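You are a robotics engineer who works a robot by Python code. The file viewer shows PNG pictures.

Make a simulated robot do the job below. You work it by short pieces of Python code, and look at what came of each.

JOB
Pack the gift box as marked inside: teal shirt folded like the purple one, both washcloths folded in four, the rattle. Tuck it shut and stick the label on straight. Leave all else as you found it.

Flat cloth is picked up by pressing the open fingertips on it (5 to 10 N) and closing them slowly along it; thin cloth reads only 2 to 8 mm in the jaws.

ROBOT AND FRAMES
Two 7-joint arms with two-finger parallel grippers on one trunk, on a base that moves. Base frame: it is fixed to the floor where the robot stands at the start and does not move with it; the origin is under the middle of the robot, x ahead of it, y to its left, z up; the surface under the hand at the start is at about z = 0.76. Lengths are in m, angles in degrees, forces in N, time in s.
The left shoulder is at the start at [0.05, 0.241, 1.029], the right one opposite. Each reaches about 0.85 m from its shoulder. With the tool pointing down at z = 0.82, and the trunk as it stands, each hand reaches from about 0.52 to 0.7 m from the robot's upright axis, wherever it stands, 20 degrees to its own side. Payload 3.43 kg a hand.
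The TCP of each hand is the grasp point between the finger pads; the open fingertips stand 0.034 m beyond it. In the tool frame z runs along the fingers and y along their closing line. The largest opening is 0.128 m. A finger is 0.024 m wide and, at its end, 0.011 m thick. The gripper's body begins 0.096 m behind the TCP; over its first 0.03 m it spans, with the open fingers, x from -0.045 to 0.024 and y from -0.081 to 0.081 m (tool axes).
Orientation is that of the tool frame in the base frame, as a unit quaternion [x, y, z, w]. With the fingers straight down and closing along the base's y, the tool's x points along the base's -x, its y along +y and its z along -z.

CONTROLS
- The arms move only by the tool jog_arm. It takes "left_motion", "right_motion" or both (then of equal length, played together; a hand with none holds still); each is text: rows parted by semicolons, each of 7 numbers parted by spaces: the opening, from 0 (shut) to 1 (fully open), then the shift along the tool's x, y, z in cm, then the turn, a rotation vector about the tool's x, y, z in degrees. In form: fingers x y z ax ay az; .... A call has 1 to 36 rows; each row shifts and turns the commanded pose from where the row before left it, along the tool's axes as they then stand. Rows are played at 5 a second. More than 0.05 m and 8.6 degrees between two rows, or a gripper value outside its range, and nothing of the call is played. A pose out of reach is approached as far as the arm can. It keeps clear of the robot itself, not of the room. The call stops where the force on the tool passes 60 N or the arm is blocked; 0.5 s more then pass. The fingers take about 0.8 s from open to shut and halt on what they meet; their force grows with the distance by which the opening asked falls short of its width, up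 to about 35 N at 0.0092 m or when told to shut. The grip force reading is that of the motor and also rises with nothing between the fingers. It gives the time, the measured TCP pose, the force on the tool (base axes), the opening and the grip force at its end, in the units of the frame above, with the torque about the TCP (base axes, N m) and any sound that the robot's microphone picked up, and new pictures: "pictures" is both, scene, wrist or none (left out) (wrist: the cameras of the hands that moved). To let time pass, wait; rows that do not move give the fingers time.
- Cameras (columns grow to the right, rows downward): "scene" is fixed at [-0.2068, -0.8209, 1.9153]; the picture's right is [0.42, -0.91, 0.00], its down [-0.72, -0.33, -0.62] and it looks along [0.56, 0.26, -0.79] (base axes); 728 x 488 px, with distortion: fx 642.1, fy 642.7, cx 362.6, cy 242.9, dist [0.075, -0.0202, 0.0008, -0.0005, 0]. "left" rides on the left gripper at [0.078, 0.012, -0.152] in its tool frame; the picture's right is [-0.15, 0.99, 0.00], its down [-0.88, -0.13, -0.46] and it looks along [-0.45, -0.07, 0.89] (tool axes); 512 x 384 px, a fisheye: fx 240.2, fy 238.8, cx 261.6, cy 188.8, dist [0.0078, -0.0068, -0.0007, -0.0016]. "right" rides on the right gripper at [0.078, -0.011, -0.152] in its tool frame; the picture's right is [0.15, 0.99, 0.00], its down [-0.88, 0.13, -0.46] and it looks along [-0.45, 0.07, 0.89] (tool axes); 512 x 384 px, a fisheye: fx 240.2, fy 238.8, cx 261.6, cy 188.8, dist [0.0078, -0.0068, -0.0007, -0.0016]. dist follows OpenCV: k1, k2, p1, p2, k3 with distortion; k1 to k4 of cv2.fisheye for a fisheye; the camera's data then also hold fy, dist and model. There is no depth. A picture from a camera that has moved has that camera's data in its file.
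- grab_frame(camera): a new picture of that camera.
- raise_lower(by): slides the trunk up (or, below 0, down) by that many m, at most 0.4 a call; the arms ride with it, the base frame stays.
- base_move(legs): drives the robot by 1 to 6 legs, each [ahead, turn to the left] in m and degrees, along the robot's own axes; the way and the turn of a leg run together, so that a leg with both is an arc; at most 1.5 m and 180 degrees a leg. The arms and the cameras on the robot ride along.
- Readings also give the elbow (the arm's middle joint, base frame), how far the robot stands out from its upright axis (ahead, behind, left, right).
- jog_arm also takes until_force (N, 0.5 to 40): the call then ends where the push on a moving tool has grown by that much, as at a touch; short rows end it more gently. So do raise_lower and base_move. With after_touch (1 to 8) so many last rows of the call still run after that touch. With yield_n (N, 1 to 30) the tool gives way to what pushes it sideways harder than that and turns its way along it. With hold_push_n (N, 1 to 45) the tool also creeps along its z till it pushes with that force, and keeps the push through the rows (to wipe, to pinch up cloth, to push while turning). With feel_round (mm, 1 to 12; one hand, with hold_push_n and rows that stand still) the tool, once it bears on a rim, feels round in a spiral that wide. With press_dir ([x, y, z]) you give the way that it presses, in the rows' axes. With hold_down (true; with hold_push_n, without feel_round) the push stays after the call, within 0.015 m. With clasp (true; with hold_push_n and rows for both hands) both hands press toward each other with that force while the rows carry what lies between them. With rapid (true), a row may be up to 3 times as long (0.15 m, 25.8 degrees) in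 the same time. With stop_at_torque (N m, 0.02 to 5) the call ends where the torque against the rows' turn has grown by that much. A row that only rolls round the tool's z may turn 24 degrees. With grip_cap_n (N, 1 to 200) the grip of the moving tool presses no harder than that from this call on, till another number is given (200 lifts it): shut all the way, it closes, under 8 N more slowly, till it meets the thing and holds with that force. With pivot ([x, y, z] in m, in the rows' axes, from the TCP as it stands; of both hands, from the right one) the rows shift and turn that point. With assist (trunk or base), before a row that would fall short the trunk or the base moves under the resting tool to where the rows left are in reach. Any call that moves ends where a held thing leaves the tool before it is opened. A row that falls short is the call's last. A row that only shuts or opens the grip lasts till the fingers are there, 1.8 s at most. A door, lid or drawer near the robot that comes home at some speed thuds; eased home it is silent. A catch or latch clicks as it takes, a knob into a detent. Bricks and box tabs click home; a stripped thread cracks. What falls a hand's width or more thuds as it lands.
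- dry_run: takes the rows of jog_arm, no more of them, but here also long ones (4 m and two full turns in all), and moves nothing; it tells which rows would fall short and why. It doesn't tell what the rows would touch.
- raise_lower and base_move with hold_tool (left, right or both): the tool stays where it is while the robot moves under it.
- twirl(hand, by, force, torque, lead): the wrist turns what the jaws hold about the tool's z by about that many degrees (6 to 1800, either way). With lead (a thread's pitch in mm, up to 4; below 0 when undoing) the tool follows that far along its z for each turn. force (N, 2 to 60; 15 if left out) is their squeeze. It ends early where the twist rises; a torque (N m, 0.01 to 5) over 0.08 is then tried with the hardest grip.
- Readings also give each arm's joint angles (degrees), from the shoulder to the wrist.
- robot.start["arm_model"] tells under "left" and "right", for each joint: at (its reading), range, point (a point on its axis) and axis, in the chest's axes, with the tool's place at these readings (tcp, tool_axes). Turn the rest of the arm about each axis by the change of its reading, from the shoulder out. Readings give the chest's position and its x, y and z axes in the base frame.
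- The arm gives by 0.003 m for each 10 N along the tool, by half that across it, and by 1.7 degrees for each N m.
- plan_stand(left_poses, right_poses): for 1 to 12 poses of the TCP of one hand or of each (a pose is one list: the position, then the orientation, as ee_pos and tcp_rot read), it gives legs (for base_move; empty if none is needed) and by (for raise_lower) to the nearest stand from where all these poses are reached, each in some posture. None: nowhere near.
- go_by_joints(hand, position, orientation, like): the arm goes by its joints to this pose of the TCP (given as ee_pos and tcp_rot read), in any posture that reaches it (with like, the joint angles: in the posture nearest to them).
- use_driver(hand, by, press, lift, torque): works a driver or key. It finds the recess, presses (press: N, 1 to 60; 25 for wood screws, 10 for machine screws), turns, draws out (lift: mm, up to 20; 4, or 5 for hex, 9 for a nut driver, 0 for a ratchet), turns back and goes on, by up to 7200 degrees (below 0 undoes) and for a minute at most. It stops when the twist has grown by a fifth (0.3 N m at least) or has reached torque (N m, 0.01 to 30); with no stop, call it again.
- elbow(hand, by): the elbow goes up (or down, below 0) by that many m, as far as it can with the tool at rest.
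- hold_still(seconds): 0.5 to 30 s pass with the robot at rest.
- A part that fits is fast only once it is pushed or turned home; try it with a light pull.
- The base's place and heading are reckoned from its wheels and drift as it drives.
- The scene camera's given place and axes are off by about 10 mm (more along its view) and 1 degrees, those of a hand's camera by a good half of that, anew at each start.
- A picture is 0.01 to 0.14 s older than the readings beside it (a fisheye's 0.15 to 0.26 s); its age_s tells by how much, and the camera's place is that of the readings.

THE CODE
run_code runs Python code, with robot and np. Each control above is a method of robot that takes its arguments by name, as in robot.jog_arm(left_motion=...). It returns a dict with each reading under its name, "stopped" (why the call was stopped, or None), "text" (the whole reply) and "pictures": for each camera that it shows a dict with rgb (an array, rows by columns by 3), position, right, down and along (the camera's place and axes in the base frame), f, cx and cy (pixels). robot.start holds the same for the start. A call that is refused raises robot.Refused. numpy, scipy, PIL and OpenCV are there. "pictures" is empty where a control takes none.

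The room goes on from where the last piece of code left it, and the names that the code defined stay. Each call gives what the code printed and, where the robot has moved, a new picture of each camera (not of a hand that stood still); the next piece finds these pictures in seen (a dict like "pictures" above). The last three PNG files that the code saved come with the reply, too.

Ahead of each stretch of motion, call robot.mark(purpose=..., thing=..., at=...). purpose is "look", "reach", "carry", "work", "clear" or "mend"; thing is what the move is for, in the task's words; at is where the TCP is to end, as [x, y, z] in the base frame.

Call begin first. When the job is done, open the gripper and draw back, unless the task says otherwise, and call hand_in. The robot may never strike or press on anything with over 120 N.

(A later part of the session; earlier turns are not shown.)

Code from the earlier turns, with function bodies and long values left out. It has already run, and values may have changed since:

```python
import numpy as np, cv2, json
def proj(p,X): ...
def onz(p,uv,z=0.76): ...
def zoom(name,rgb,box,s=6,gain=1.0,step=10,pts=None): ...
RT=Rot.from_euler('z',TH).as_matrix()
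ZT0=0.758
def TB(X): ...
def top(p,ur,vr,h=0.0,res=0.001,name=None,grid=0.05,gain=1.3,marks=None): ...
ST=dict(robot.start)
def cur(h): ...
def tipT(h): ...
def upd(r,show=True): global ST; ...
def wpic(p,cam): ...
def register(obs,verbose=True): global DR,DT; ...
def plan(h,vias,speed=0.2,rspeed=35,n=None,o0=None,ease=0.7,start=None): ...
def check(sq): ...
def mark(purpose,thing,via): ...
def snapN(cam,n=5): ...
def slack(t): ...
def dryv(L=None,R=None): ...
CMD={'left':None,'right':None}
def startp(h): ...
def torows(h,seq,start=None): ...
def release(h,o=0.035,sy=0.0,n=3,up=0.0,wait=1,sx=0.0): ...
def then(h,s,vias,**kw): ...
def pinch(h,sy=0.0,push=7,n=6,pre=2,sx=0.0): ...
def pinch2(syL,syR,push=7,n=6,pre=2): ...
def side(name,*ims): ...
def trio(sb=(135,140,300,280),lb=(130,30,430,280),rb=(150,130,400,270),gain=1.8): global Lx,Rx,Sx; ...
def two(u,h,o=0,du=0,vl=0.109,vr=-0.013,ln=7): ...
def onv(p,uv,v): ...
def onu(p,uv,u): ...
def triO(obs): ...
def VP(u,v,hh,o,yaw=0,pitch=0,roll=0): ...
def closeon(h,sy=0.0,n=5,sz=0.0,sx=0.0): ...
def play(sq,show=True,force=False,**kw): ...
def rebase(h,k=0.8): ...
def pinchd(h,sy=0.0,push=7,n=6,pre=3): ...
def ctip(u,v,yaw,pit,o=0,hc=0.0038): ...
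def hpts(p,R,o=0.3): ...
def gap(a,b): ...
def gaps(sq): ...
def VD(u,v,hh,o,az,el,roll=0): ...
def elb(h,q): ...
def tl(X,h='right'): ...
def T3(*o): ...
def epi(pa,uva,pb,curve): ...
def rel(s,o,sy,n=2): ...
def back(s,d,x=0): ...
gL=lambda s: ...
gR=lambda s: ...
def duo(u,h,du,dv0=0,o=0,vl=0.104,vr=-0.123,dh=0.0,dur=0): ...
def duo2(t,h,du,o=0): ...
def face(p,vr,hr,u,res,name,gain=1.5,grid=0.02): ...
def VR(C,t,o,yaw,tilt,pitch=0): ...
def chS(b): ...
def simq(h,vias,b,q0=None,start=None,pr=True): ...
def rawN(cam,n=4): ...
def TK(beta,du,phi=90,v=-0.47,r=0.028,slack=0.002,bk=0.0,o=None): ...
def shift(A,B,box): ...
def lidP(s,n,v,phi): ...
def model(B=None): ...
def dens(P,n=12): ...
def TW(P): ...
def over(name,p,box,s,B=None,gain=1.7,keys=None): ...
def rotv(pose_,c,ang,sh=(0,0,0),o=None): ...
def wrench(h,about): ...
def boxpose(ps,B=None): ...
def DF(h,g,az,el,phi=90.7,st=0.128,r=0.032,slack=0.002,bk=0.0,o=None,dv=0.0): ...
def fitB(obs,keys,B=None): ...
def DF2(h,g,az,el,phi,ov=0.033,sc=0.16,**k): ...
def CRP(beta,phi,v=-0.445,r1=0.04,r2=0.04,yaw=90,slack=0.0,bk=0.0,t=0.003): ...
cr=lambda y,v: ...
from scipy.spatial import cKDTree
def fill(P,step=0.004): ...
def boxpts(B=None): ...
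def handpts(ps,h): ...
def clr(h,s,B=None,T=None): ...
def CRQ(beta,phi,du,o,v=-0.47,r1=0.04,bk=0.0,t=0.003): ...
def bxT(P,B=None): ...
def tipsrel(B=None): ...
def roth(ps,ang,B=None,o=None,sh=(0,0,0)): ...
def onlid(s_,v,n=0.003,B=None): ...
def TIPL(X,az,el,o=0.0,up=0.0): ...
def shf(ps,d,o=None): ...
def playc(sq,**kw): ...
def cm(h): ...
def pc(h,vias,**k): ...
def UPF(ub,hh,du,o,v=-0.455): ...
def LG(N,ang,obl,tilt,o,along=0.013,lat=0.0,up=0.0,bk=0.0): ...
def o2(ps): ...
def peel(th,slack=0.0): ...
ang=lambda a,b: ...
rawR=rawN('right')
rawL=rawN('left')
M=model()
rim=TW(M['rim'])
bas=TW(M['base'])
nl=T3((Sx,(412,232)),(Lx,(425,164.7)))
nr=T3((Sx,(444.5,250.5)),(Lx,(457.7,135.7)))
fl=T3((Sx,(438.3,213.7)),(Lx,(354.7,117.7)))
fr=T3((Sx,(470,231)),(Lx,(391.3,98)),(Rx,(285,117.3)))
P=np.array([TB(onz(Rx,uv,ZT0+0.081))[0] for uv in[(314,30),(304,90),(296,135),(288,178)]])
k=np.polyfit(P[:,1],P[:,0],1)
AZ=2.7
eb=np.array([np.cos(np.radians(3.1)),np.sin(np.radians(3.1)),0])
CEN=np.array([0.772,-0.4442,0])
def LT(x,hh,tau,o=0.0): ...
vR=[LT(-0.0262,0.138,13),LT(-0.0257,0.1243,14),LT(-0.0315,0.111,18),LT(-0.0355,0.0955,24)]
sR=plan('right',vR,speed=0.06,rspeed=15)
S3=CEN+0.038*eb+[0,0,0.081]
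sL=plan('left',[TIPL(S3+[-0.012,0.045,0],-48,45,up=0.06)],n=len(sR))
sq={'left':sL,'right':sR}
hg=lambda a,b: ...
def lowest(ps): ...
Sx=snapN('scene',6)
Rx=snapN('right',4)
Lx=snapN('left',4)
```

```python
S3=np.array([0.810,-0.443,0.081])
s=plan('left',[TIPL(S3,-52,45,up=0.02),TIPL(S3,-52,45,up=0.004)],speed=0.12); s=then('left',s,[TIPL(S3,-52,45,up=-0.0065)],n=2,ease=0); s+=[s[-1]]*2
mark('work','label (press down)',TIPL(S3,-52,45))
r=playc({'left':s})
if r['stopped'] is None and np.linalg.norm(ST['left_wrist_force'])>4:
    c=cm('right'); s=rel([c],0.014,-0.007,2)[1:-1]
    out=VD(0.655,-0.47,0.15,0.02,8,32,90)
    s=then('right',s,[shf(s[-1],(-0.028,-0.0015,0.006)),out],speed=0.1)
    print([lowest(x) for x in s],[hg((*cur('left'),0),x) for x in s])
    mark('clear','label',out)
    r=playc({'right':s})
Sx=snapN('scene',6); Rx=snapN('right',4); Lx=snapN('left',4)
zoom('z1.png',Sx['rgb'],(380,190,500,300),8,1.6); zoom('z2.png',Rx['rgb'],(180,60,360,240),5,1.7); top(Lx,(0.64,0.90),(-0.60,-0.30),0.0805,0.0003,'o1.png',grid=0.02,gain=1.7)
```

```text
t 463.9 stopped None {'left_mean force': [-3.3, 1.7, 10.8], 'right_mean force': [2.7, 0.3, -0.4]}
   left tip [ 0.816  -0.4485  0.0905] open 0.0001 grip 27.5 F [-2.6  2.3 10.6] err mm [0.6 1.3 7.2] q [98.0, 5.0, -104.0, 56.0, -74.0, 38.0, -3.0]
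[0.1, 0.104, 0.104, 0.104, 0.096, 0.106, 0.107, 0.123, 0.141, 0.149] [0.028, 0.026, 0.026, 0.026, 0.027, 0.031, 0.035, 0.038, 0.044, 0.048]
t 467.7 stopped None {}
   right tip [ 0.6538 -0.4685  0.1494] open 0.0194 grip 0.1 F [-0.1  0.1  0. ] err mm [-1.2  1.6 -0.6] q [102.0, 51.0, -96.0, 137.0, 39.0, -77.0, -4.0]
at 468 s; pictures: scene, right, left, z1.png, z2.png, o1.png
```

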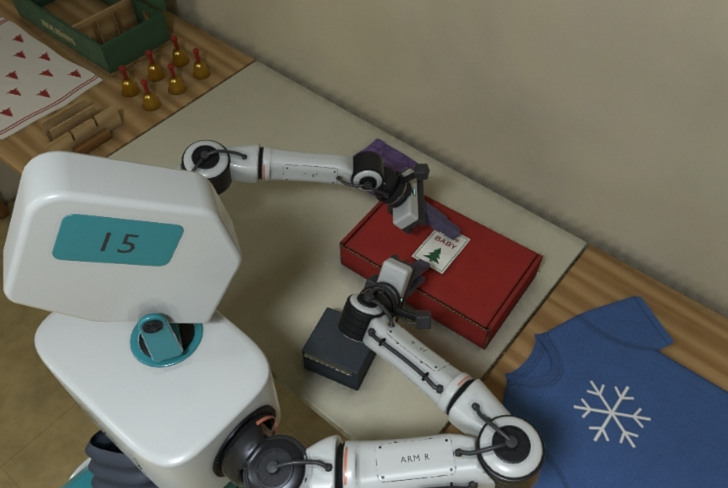

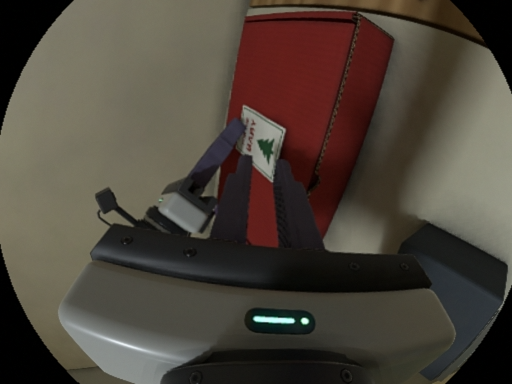

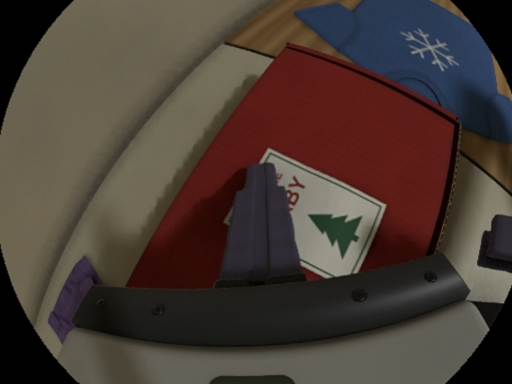

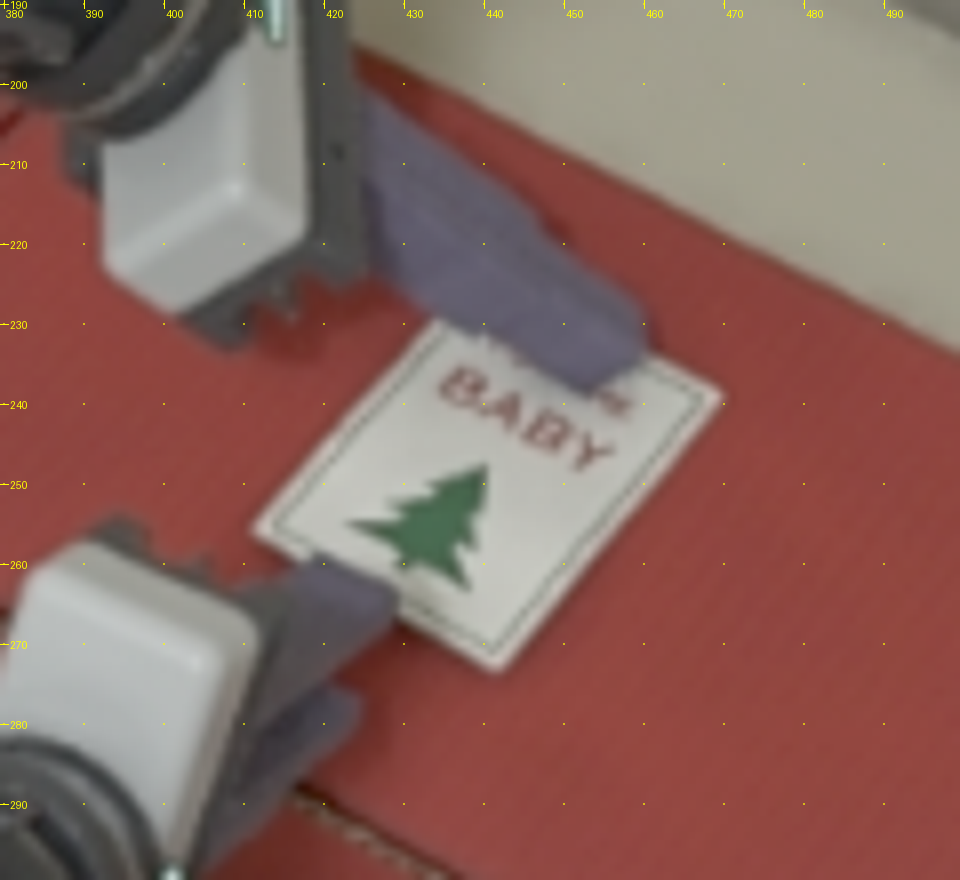

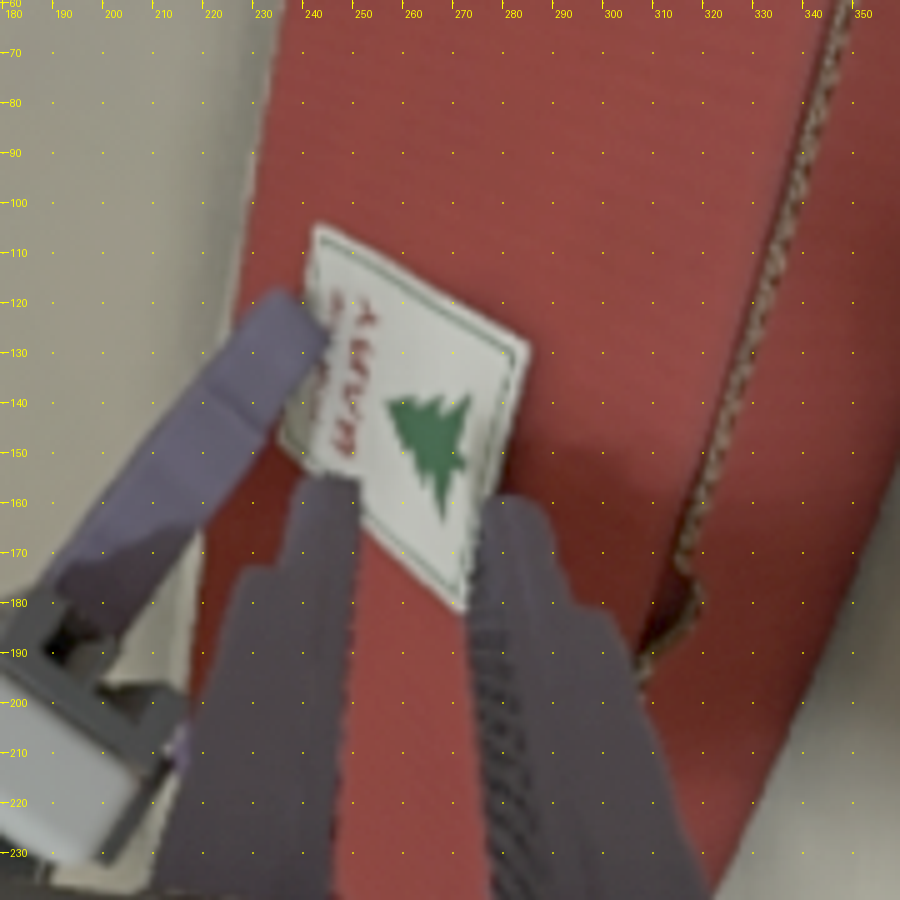

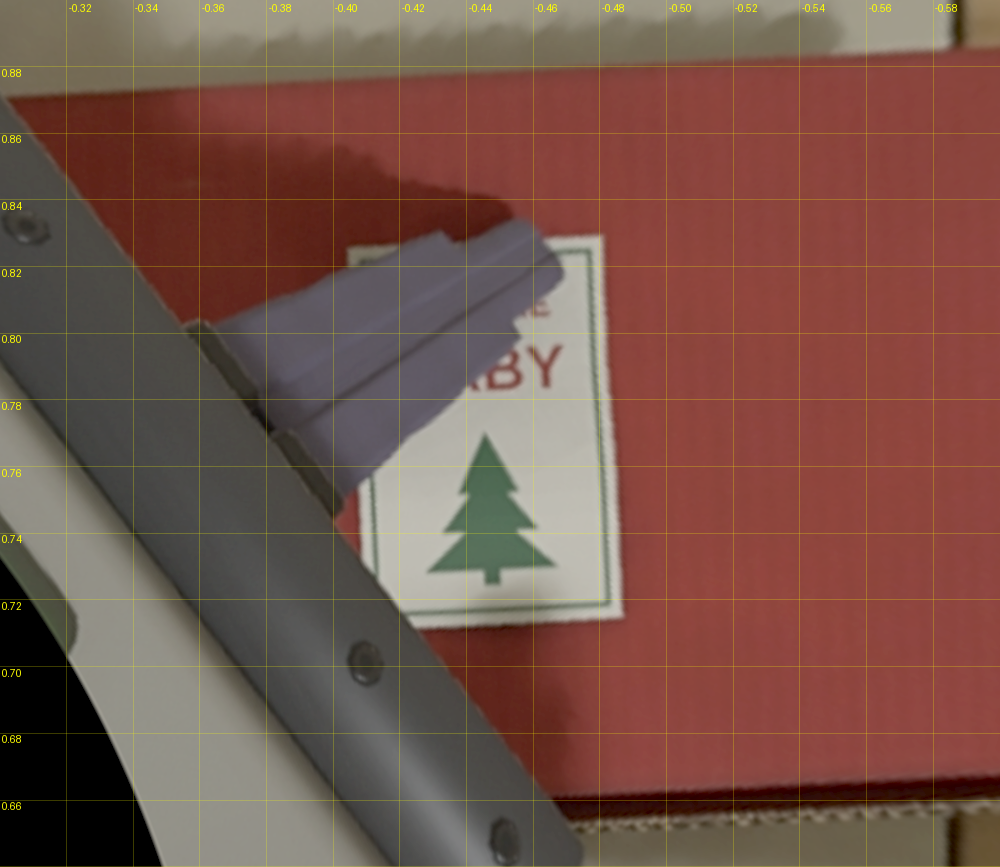

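```python
S2=np.array([0.771,-0.4455,0.0808]); S1=np.array([0.733,-0.4475,0.0803])
c=cm('left'); P=lambda X,up,o=0.03,az=-30: TIPL(X,az,48,o=o,up=up)
sL=pc('left',[shf(c,(0,0,0.02)),TIPL((S2+S3)/2,-40,46,o=0.02,up=0.02),P(S2,0.006)],speed=0.09,rspeed=35)
sL=then('left',sL,[P(S2,-0.007)],n=2,ease=0); sL+=[sL[-1]]*3
endR=VD(0.62,-0.66,0.22,0.09,8,45,90)
sR=pc('right',[endR],n=7); sR+=[sR[-1]]*(len(sL)-len(sR))
print(len(sL),[hg(a,b) for a,b in zip(sL,sR)],check({'left':sL+[P(S1,0.01),P(S1,-0.007)]}))
mark('work','label (press down)',P(S2,0))
r=playc({'left':sL,'right':sR})
if r['stopped'] is None:
    s=pc('left',[P(S2,0.008),P((S1+S2)/2,0.014),P(S1,0.006)],speed=0.09,ease=0.3); s=then('left',s,[P(S1,-0.007)],n=2,ease=0); s+=[s[-1]]*3
    mark('work','label (press down)',P(S1,0))
    r=playc({'left':s})
Sx=snapN('scene',6); Rx=snapN('right',4); Lx=snapN('left',4)
zoom('z1.png',Sx['rgb'],(325,160,560,360),5,1.6)
```

```text
11 [0.055, 0.074, 0.085, 0.1, 0.121, 0.151, 0.166, 0.168, 0.168, 0.168, 0.168] every row is in reach
t 470.0 stopped None {'left_mean force': [-2.5, 0.8, 11.5], 'right_mean force': [0.0, 0.4, -0.0]}
   left tip [ 0.7788 -0.4494  0.0904] open 0.0303 grip 0.0 F [-2.   1.  12.1] err mm [-0.3  0.5  8.3] q [115.0, -2.0, -123.0, 72.0, -90.0, 36.0, 54.0]
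   right tip [ 0.6197 -0.6593  0.2183] open 0.0903 grip 0.1 F [-1.4  0.8 -1.3] err mm [-0.2  0.6 -1.7] q [113.0, 83.0, -84.0, 125.0, 84.0, -75.0, -54.0]
t 471.9 stopped None {'left_mean force': [-1.9, 1.2, 10.0], 'right_mean force': [-0.0, -0.0, 0.1]}
   left tip [ 0.7403 -0.4525  0.0895] open 0.0303 grip 0.1 F [-2.9  1.  11.2] err mm [-0.8 -0.6  7.9] q [120.0, -2.0, -126.0, 82.0, -95.0, 35.0, 66.0]
at 472 s; pictures: scene, right, left, z1.png
```

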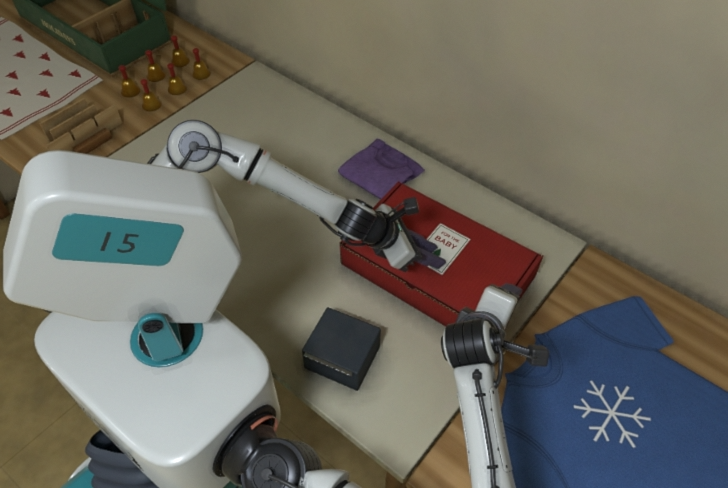

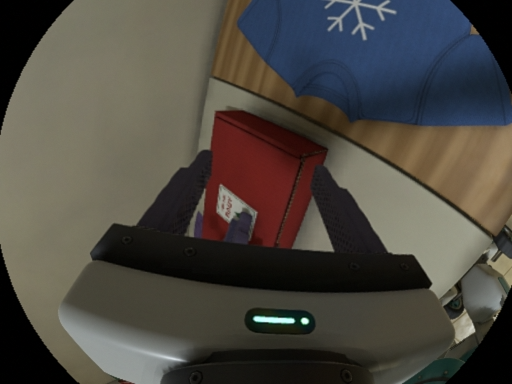

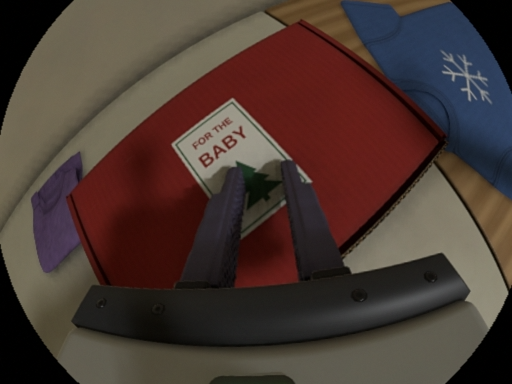

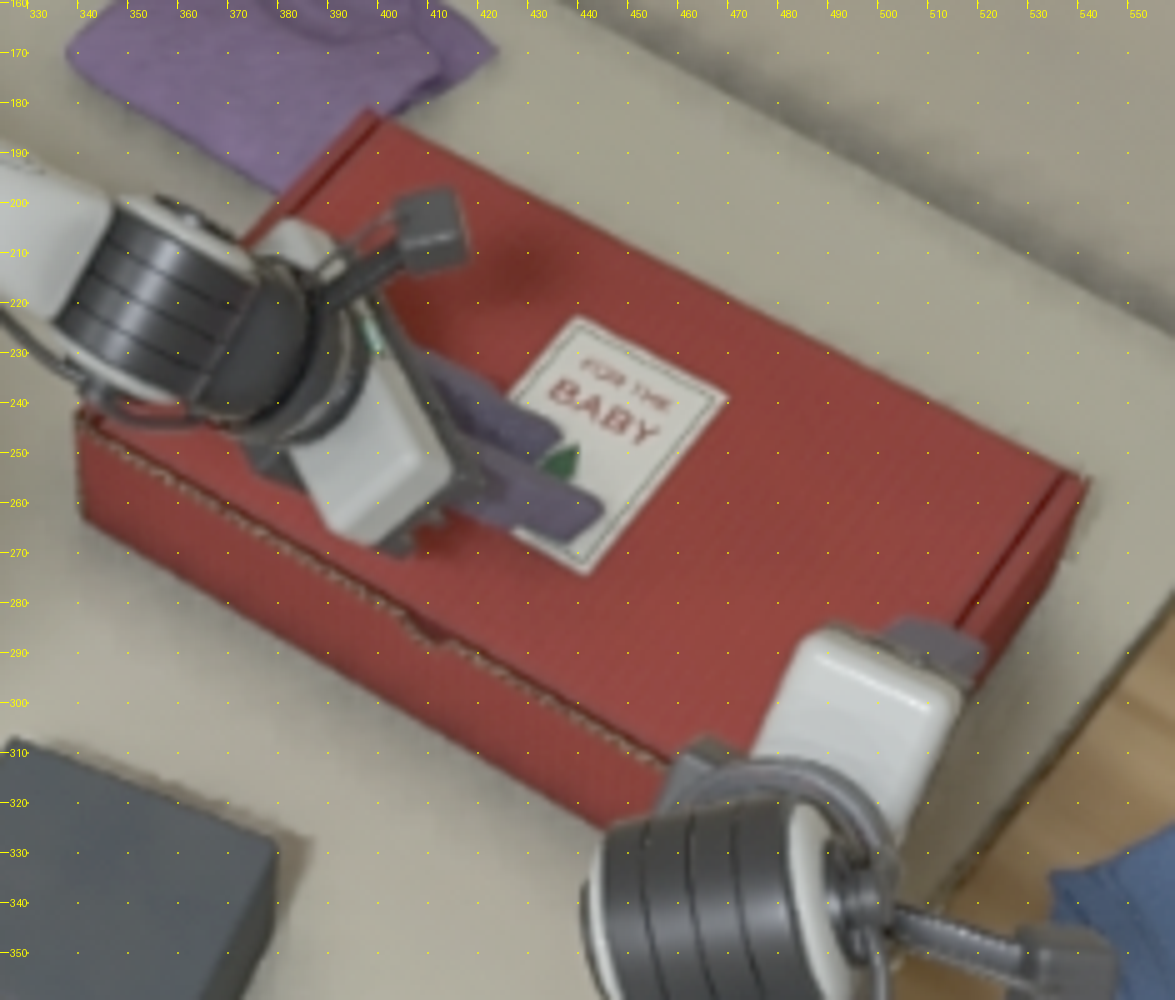

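```python
c=cm('left')
via=VD(0.66,-0.22,0.21,0.09,-18,42,0)
mark('clear','label',via)
r=playc({'left':pc('left',[shf(c,(0,0,0.04)),via],speed=0.15)})
print(tipT('left'),tipT('right'))
```

```text
t 475.1 stopped None {}
   left tip [ 0.6598 -0.2194  0.2103] open 0.0932 grip 0.0 F [0.1 1.1 0. ] err mm [-0.2  0.5  0.3] q [144.0, 41.0, -125.0, 124.0, -101.0, 49.0, 72.0]
[ 0.65979523 -0.21940601  0.21033205] [ 0.62048957 -0.65975671  0.21775144]
at 475 s; pictures: scene, left
```

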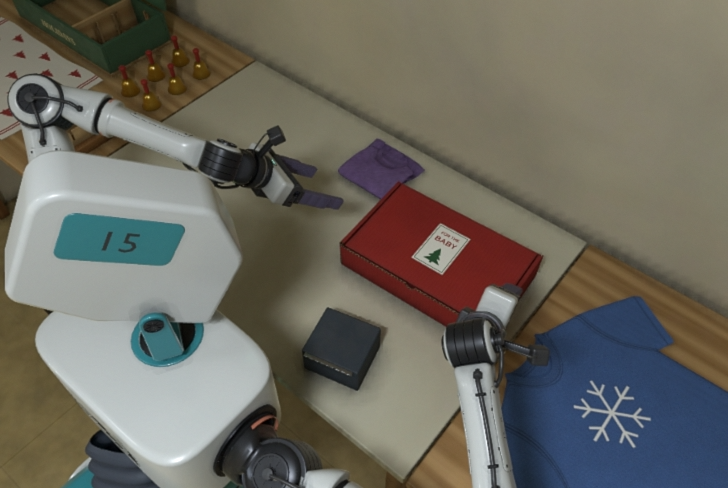

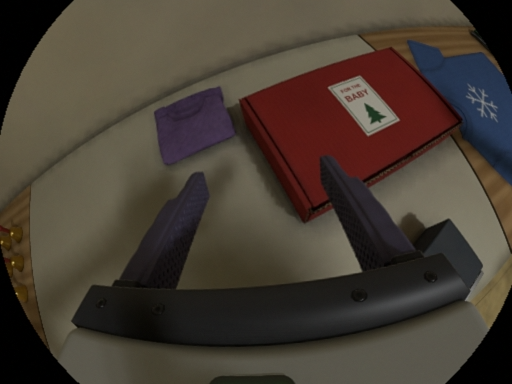

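```python
import inspect
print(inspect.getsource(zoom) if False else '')
S=snapN('scene',6)
L=snapN('left',6)
R=snapN('right',6)
from PIL import Image
import cv2
def up(rgb,box,s,g=1.3):
    a=np.asarray(rgb,float)[box[1]:box[3],box[0]:box[2]]*g
    return cv2.resize(np.clip(a,0,255).astype(np.uint8),None,fx=s,fy=s,interpolation=cv2.INTER_CUBIC)
Image.fromarray(up(S['rgb'],(310,120,570,400),4)).save('f1.png')
Image.fromarray(up(L['rgb'],(220,30,480,240),4,1.6)).save('f2.png')
a=np.clip(np.asarray(robot.start['pictures']['scene']['rgb'],float)*1.2,0,255).astype(np.uint8)
b=np.clip(np.asarray(S['rgb'],float)*1.2,0,255).astype(np.uint8)
Image.fromarray(np.vstack([a,b])).save('f3.png')
```

```text
at 475 s; pictures: f1.png, f2.png, f3.png
```

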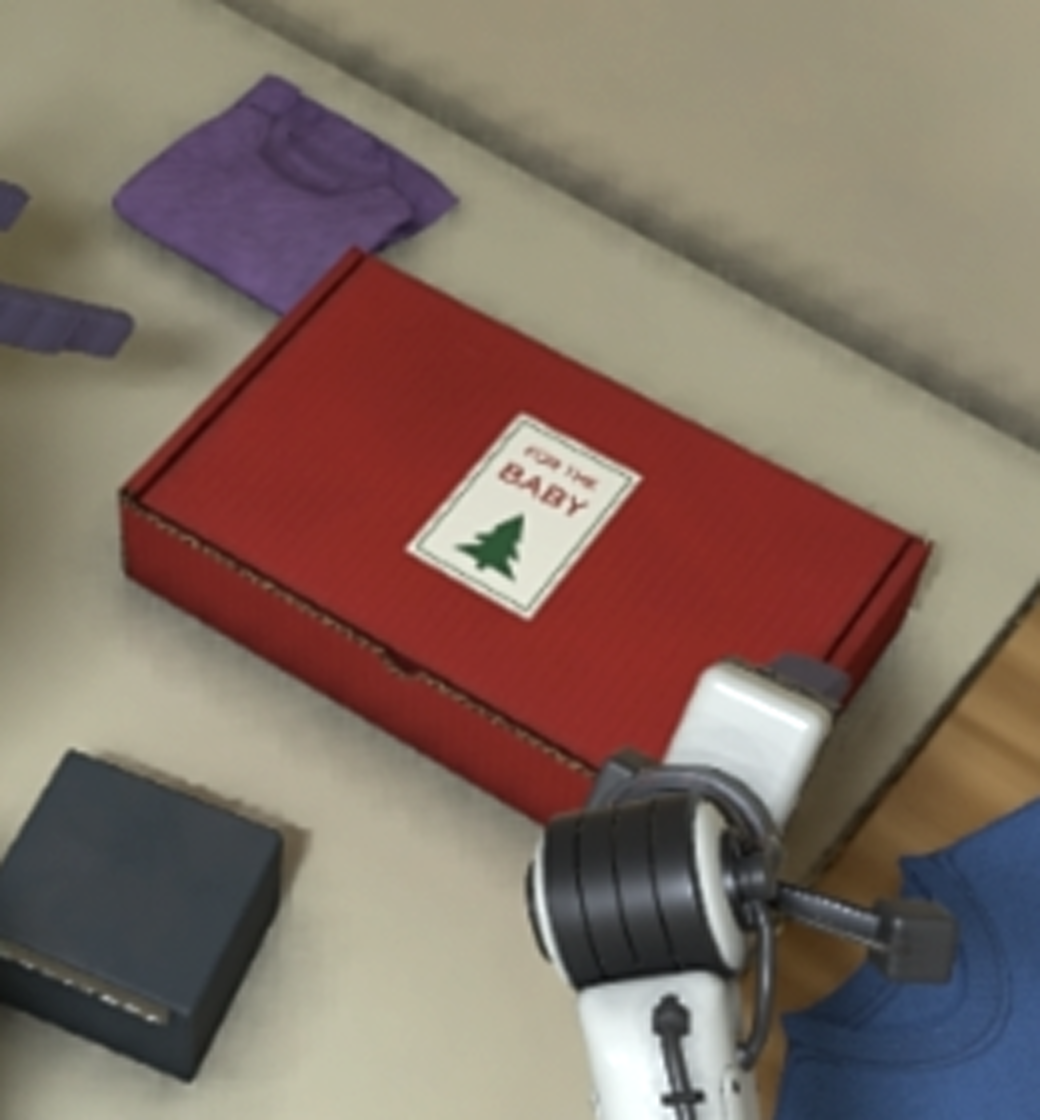

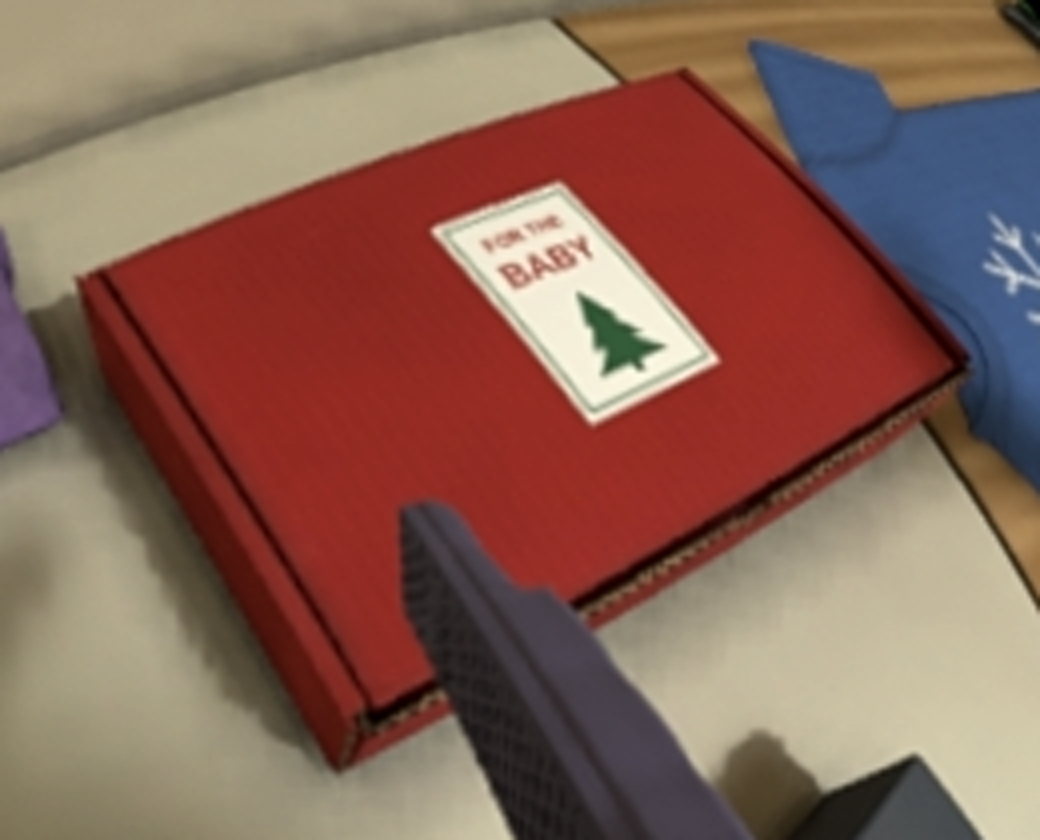

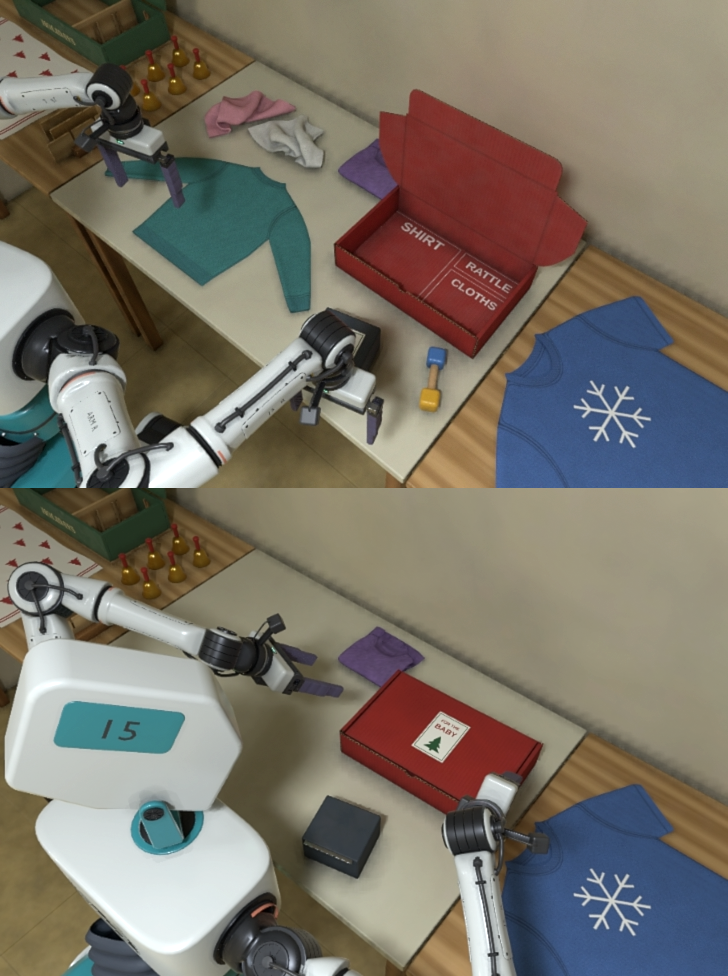

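```python
t=top(S,(0.60,0.92),(-0.68,-0.22),0.083,0.0005,'f4.png',gain=1.3)
im=np.asarray(Image.open('f4.png').convert('RGB')).astype(float)
print(im.shape)
Image.fromarray(np.clip(np.asarray(R['rgb'],float)*1.4,0,255).astype(np.uint8)).resize((1024,768)).save('f5.png')
red=((im[...,0]>1.8*im[...,1])&(im[...,0]>70)).astype(np.uint8)
wh=((im[...,1]>190)&(im[...,2]>170)).astype(np.uint8)
n,lab,st,ce=cv2.connectedComponentsWithStats(cv2.morphologyEx(red,cv2.MORPH_CLOSE,np.ones((5,5),np.uint8)))
k=1+np.argmax(st[1:,4]);m=(lab==k).astype(np.uint8)
cs,hi=cv2.findContours(m,cv2.RETR_CCOMP,cv2.CHAIN_APPROX_NONE)
for c_,h_ in zip(cs,hi[0]):
    if cv2.contourArea(c_)>3000: print('hole' if h_[3]>=0 else 'outer',cv2.minAreaRect(c_))
```

```text
(641, 921, 3)
outer ((462.9207763671875, 352.7924499511719), (529.5244750976562, 751.4930419921875), 86.99172973632812)
hole ((452.2242736816406, 302.4964599609375), (245.49949645996094, 163.51016235351562), 86.49646759033203)
at 475 s; pictures: f4.png, f5.png
```

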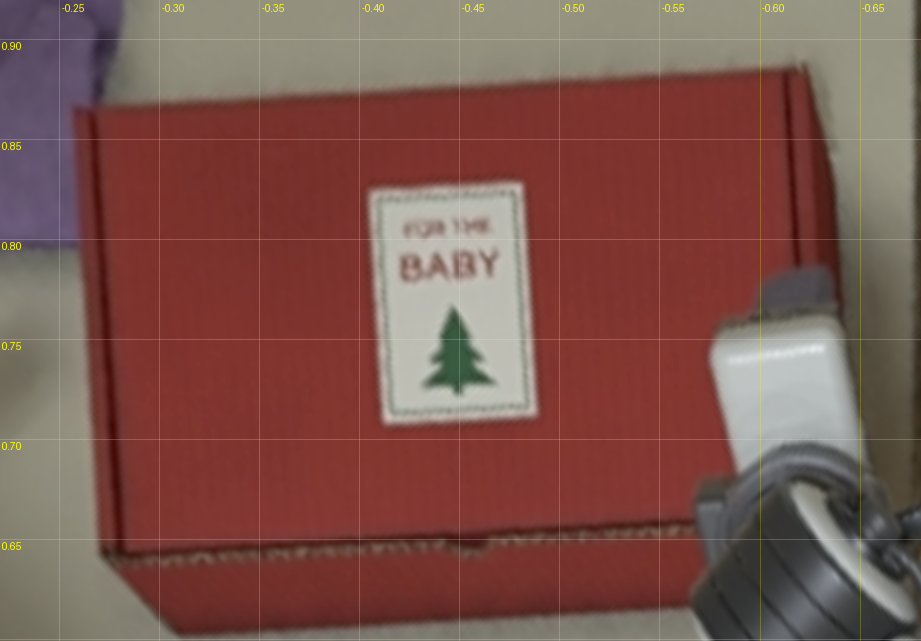

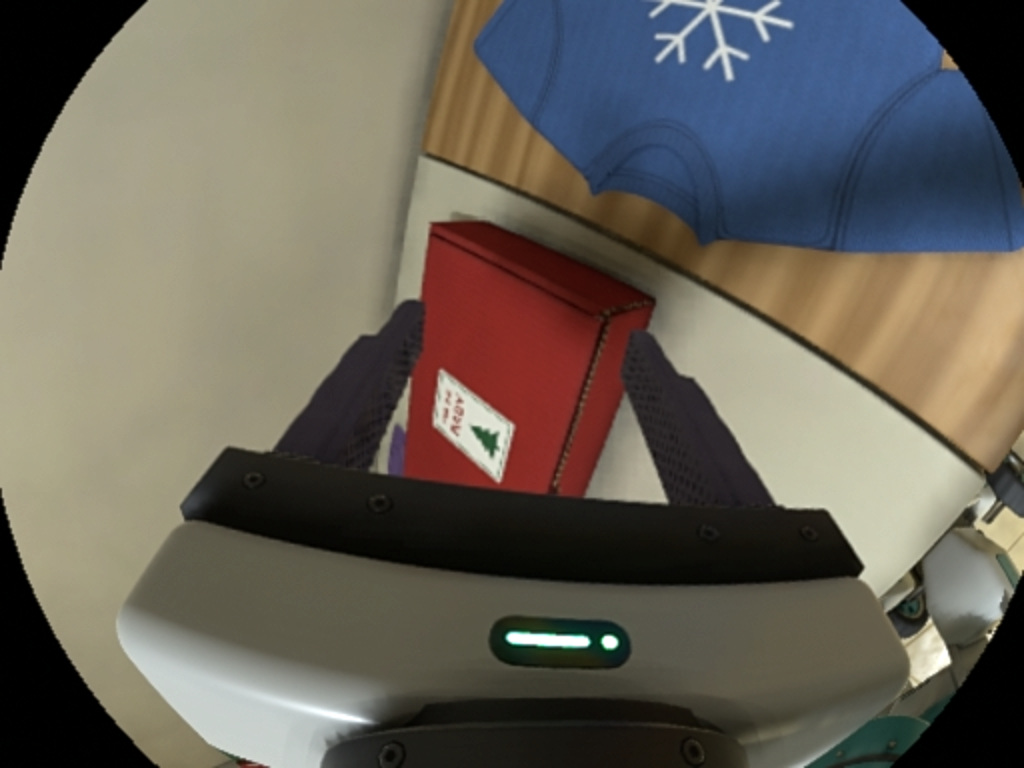

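Request:
hand_in()

```text
Handed in.
```

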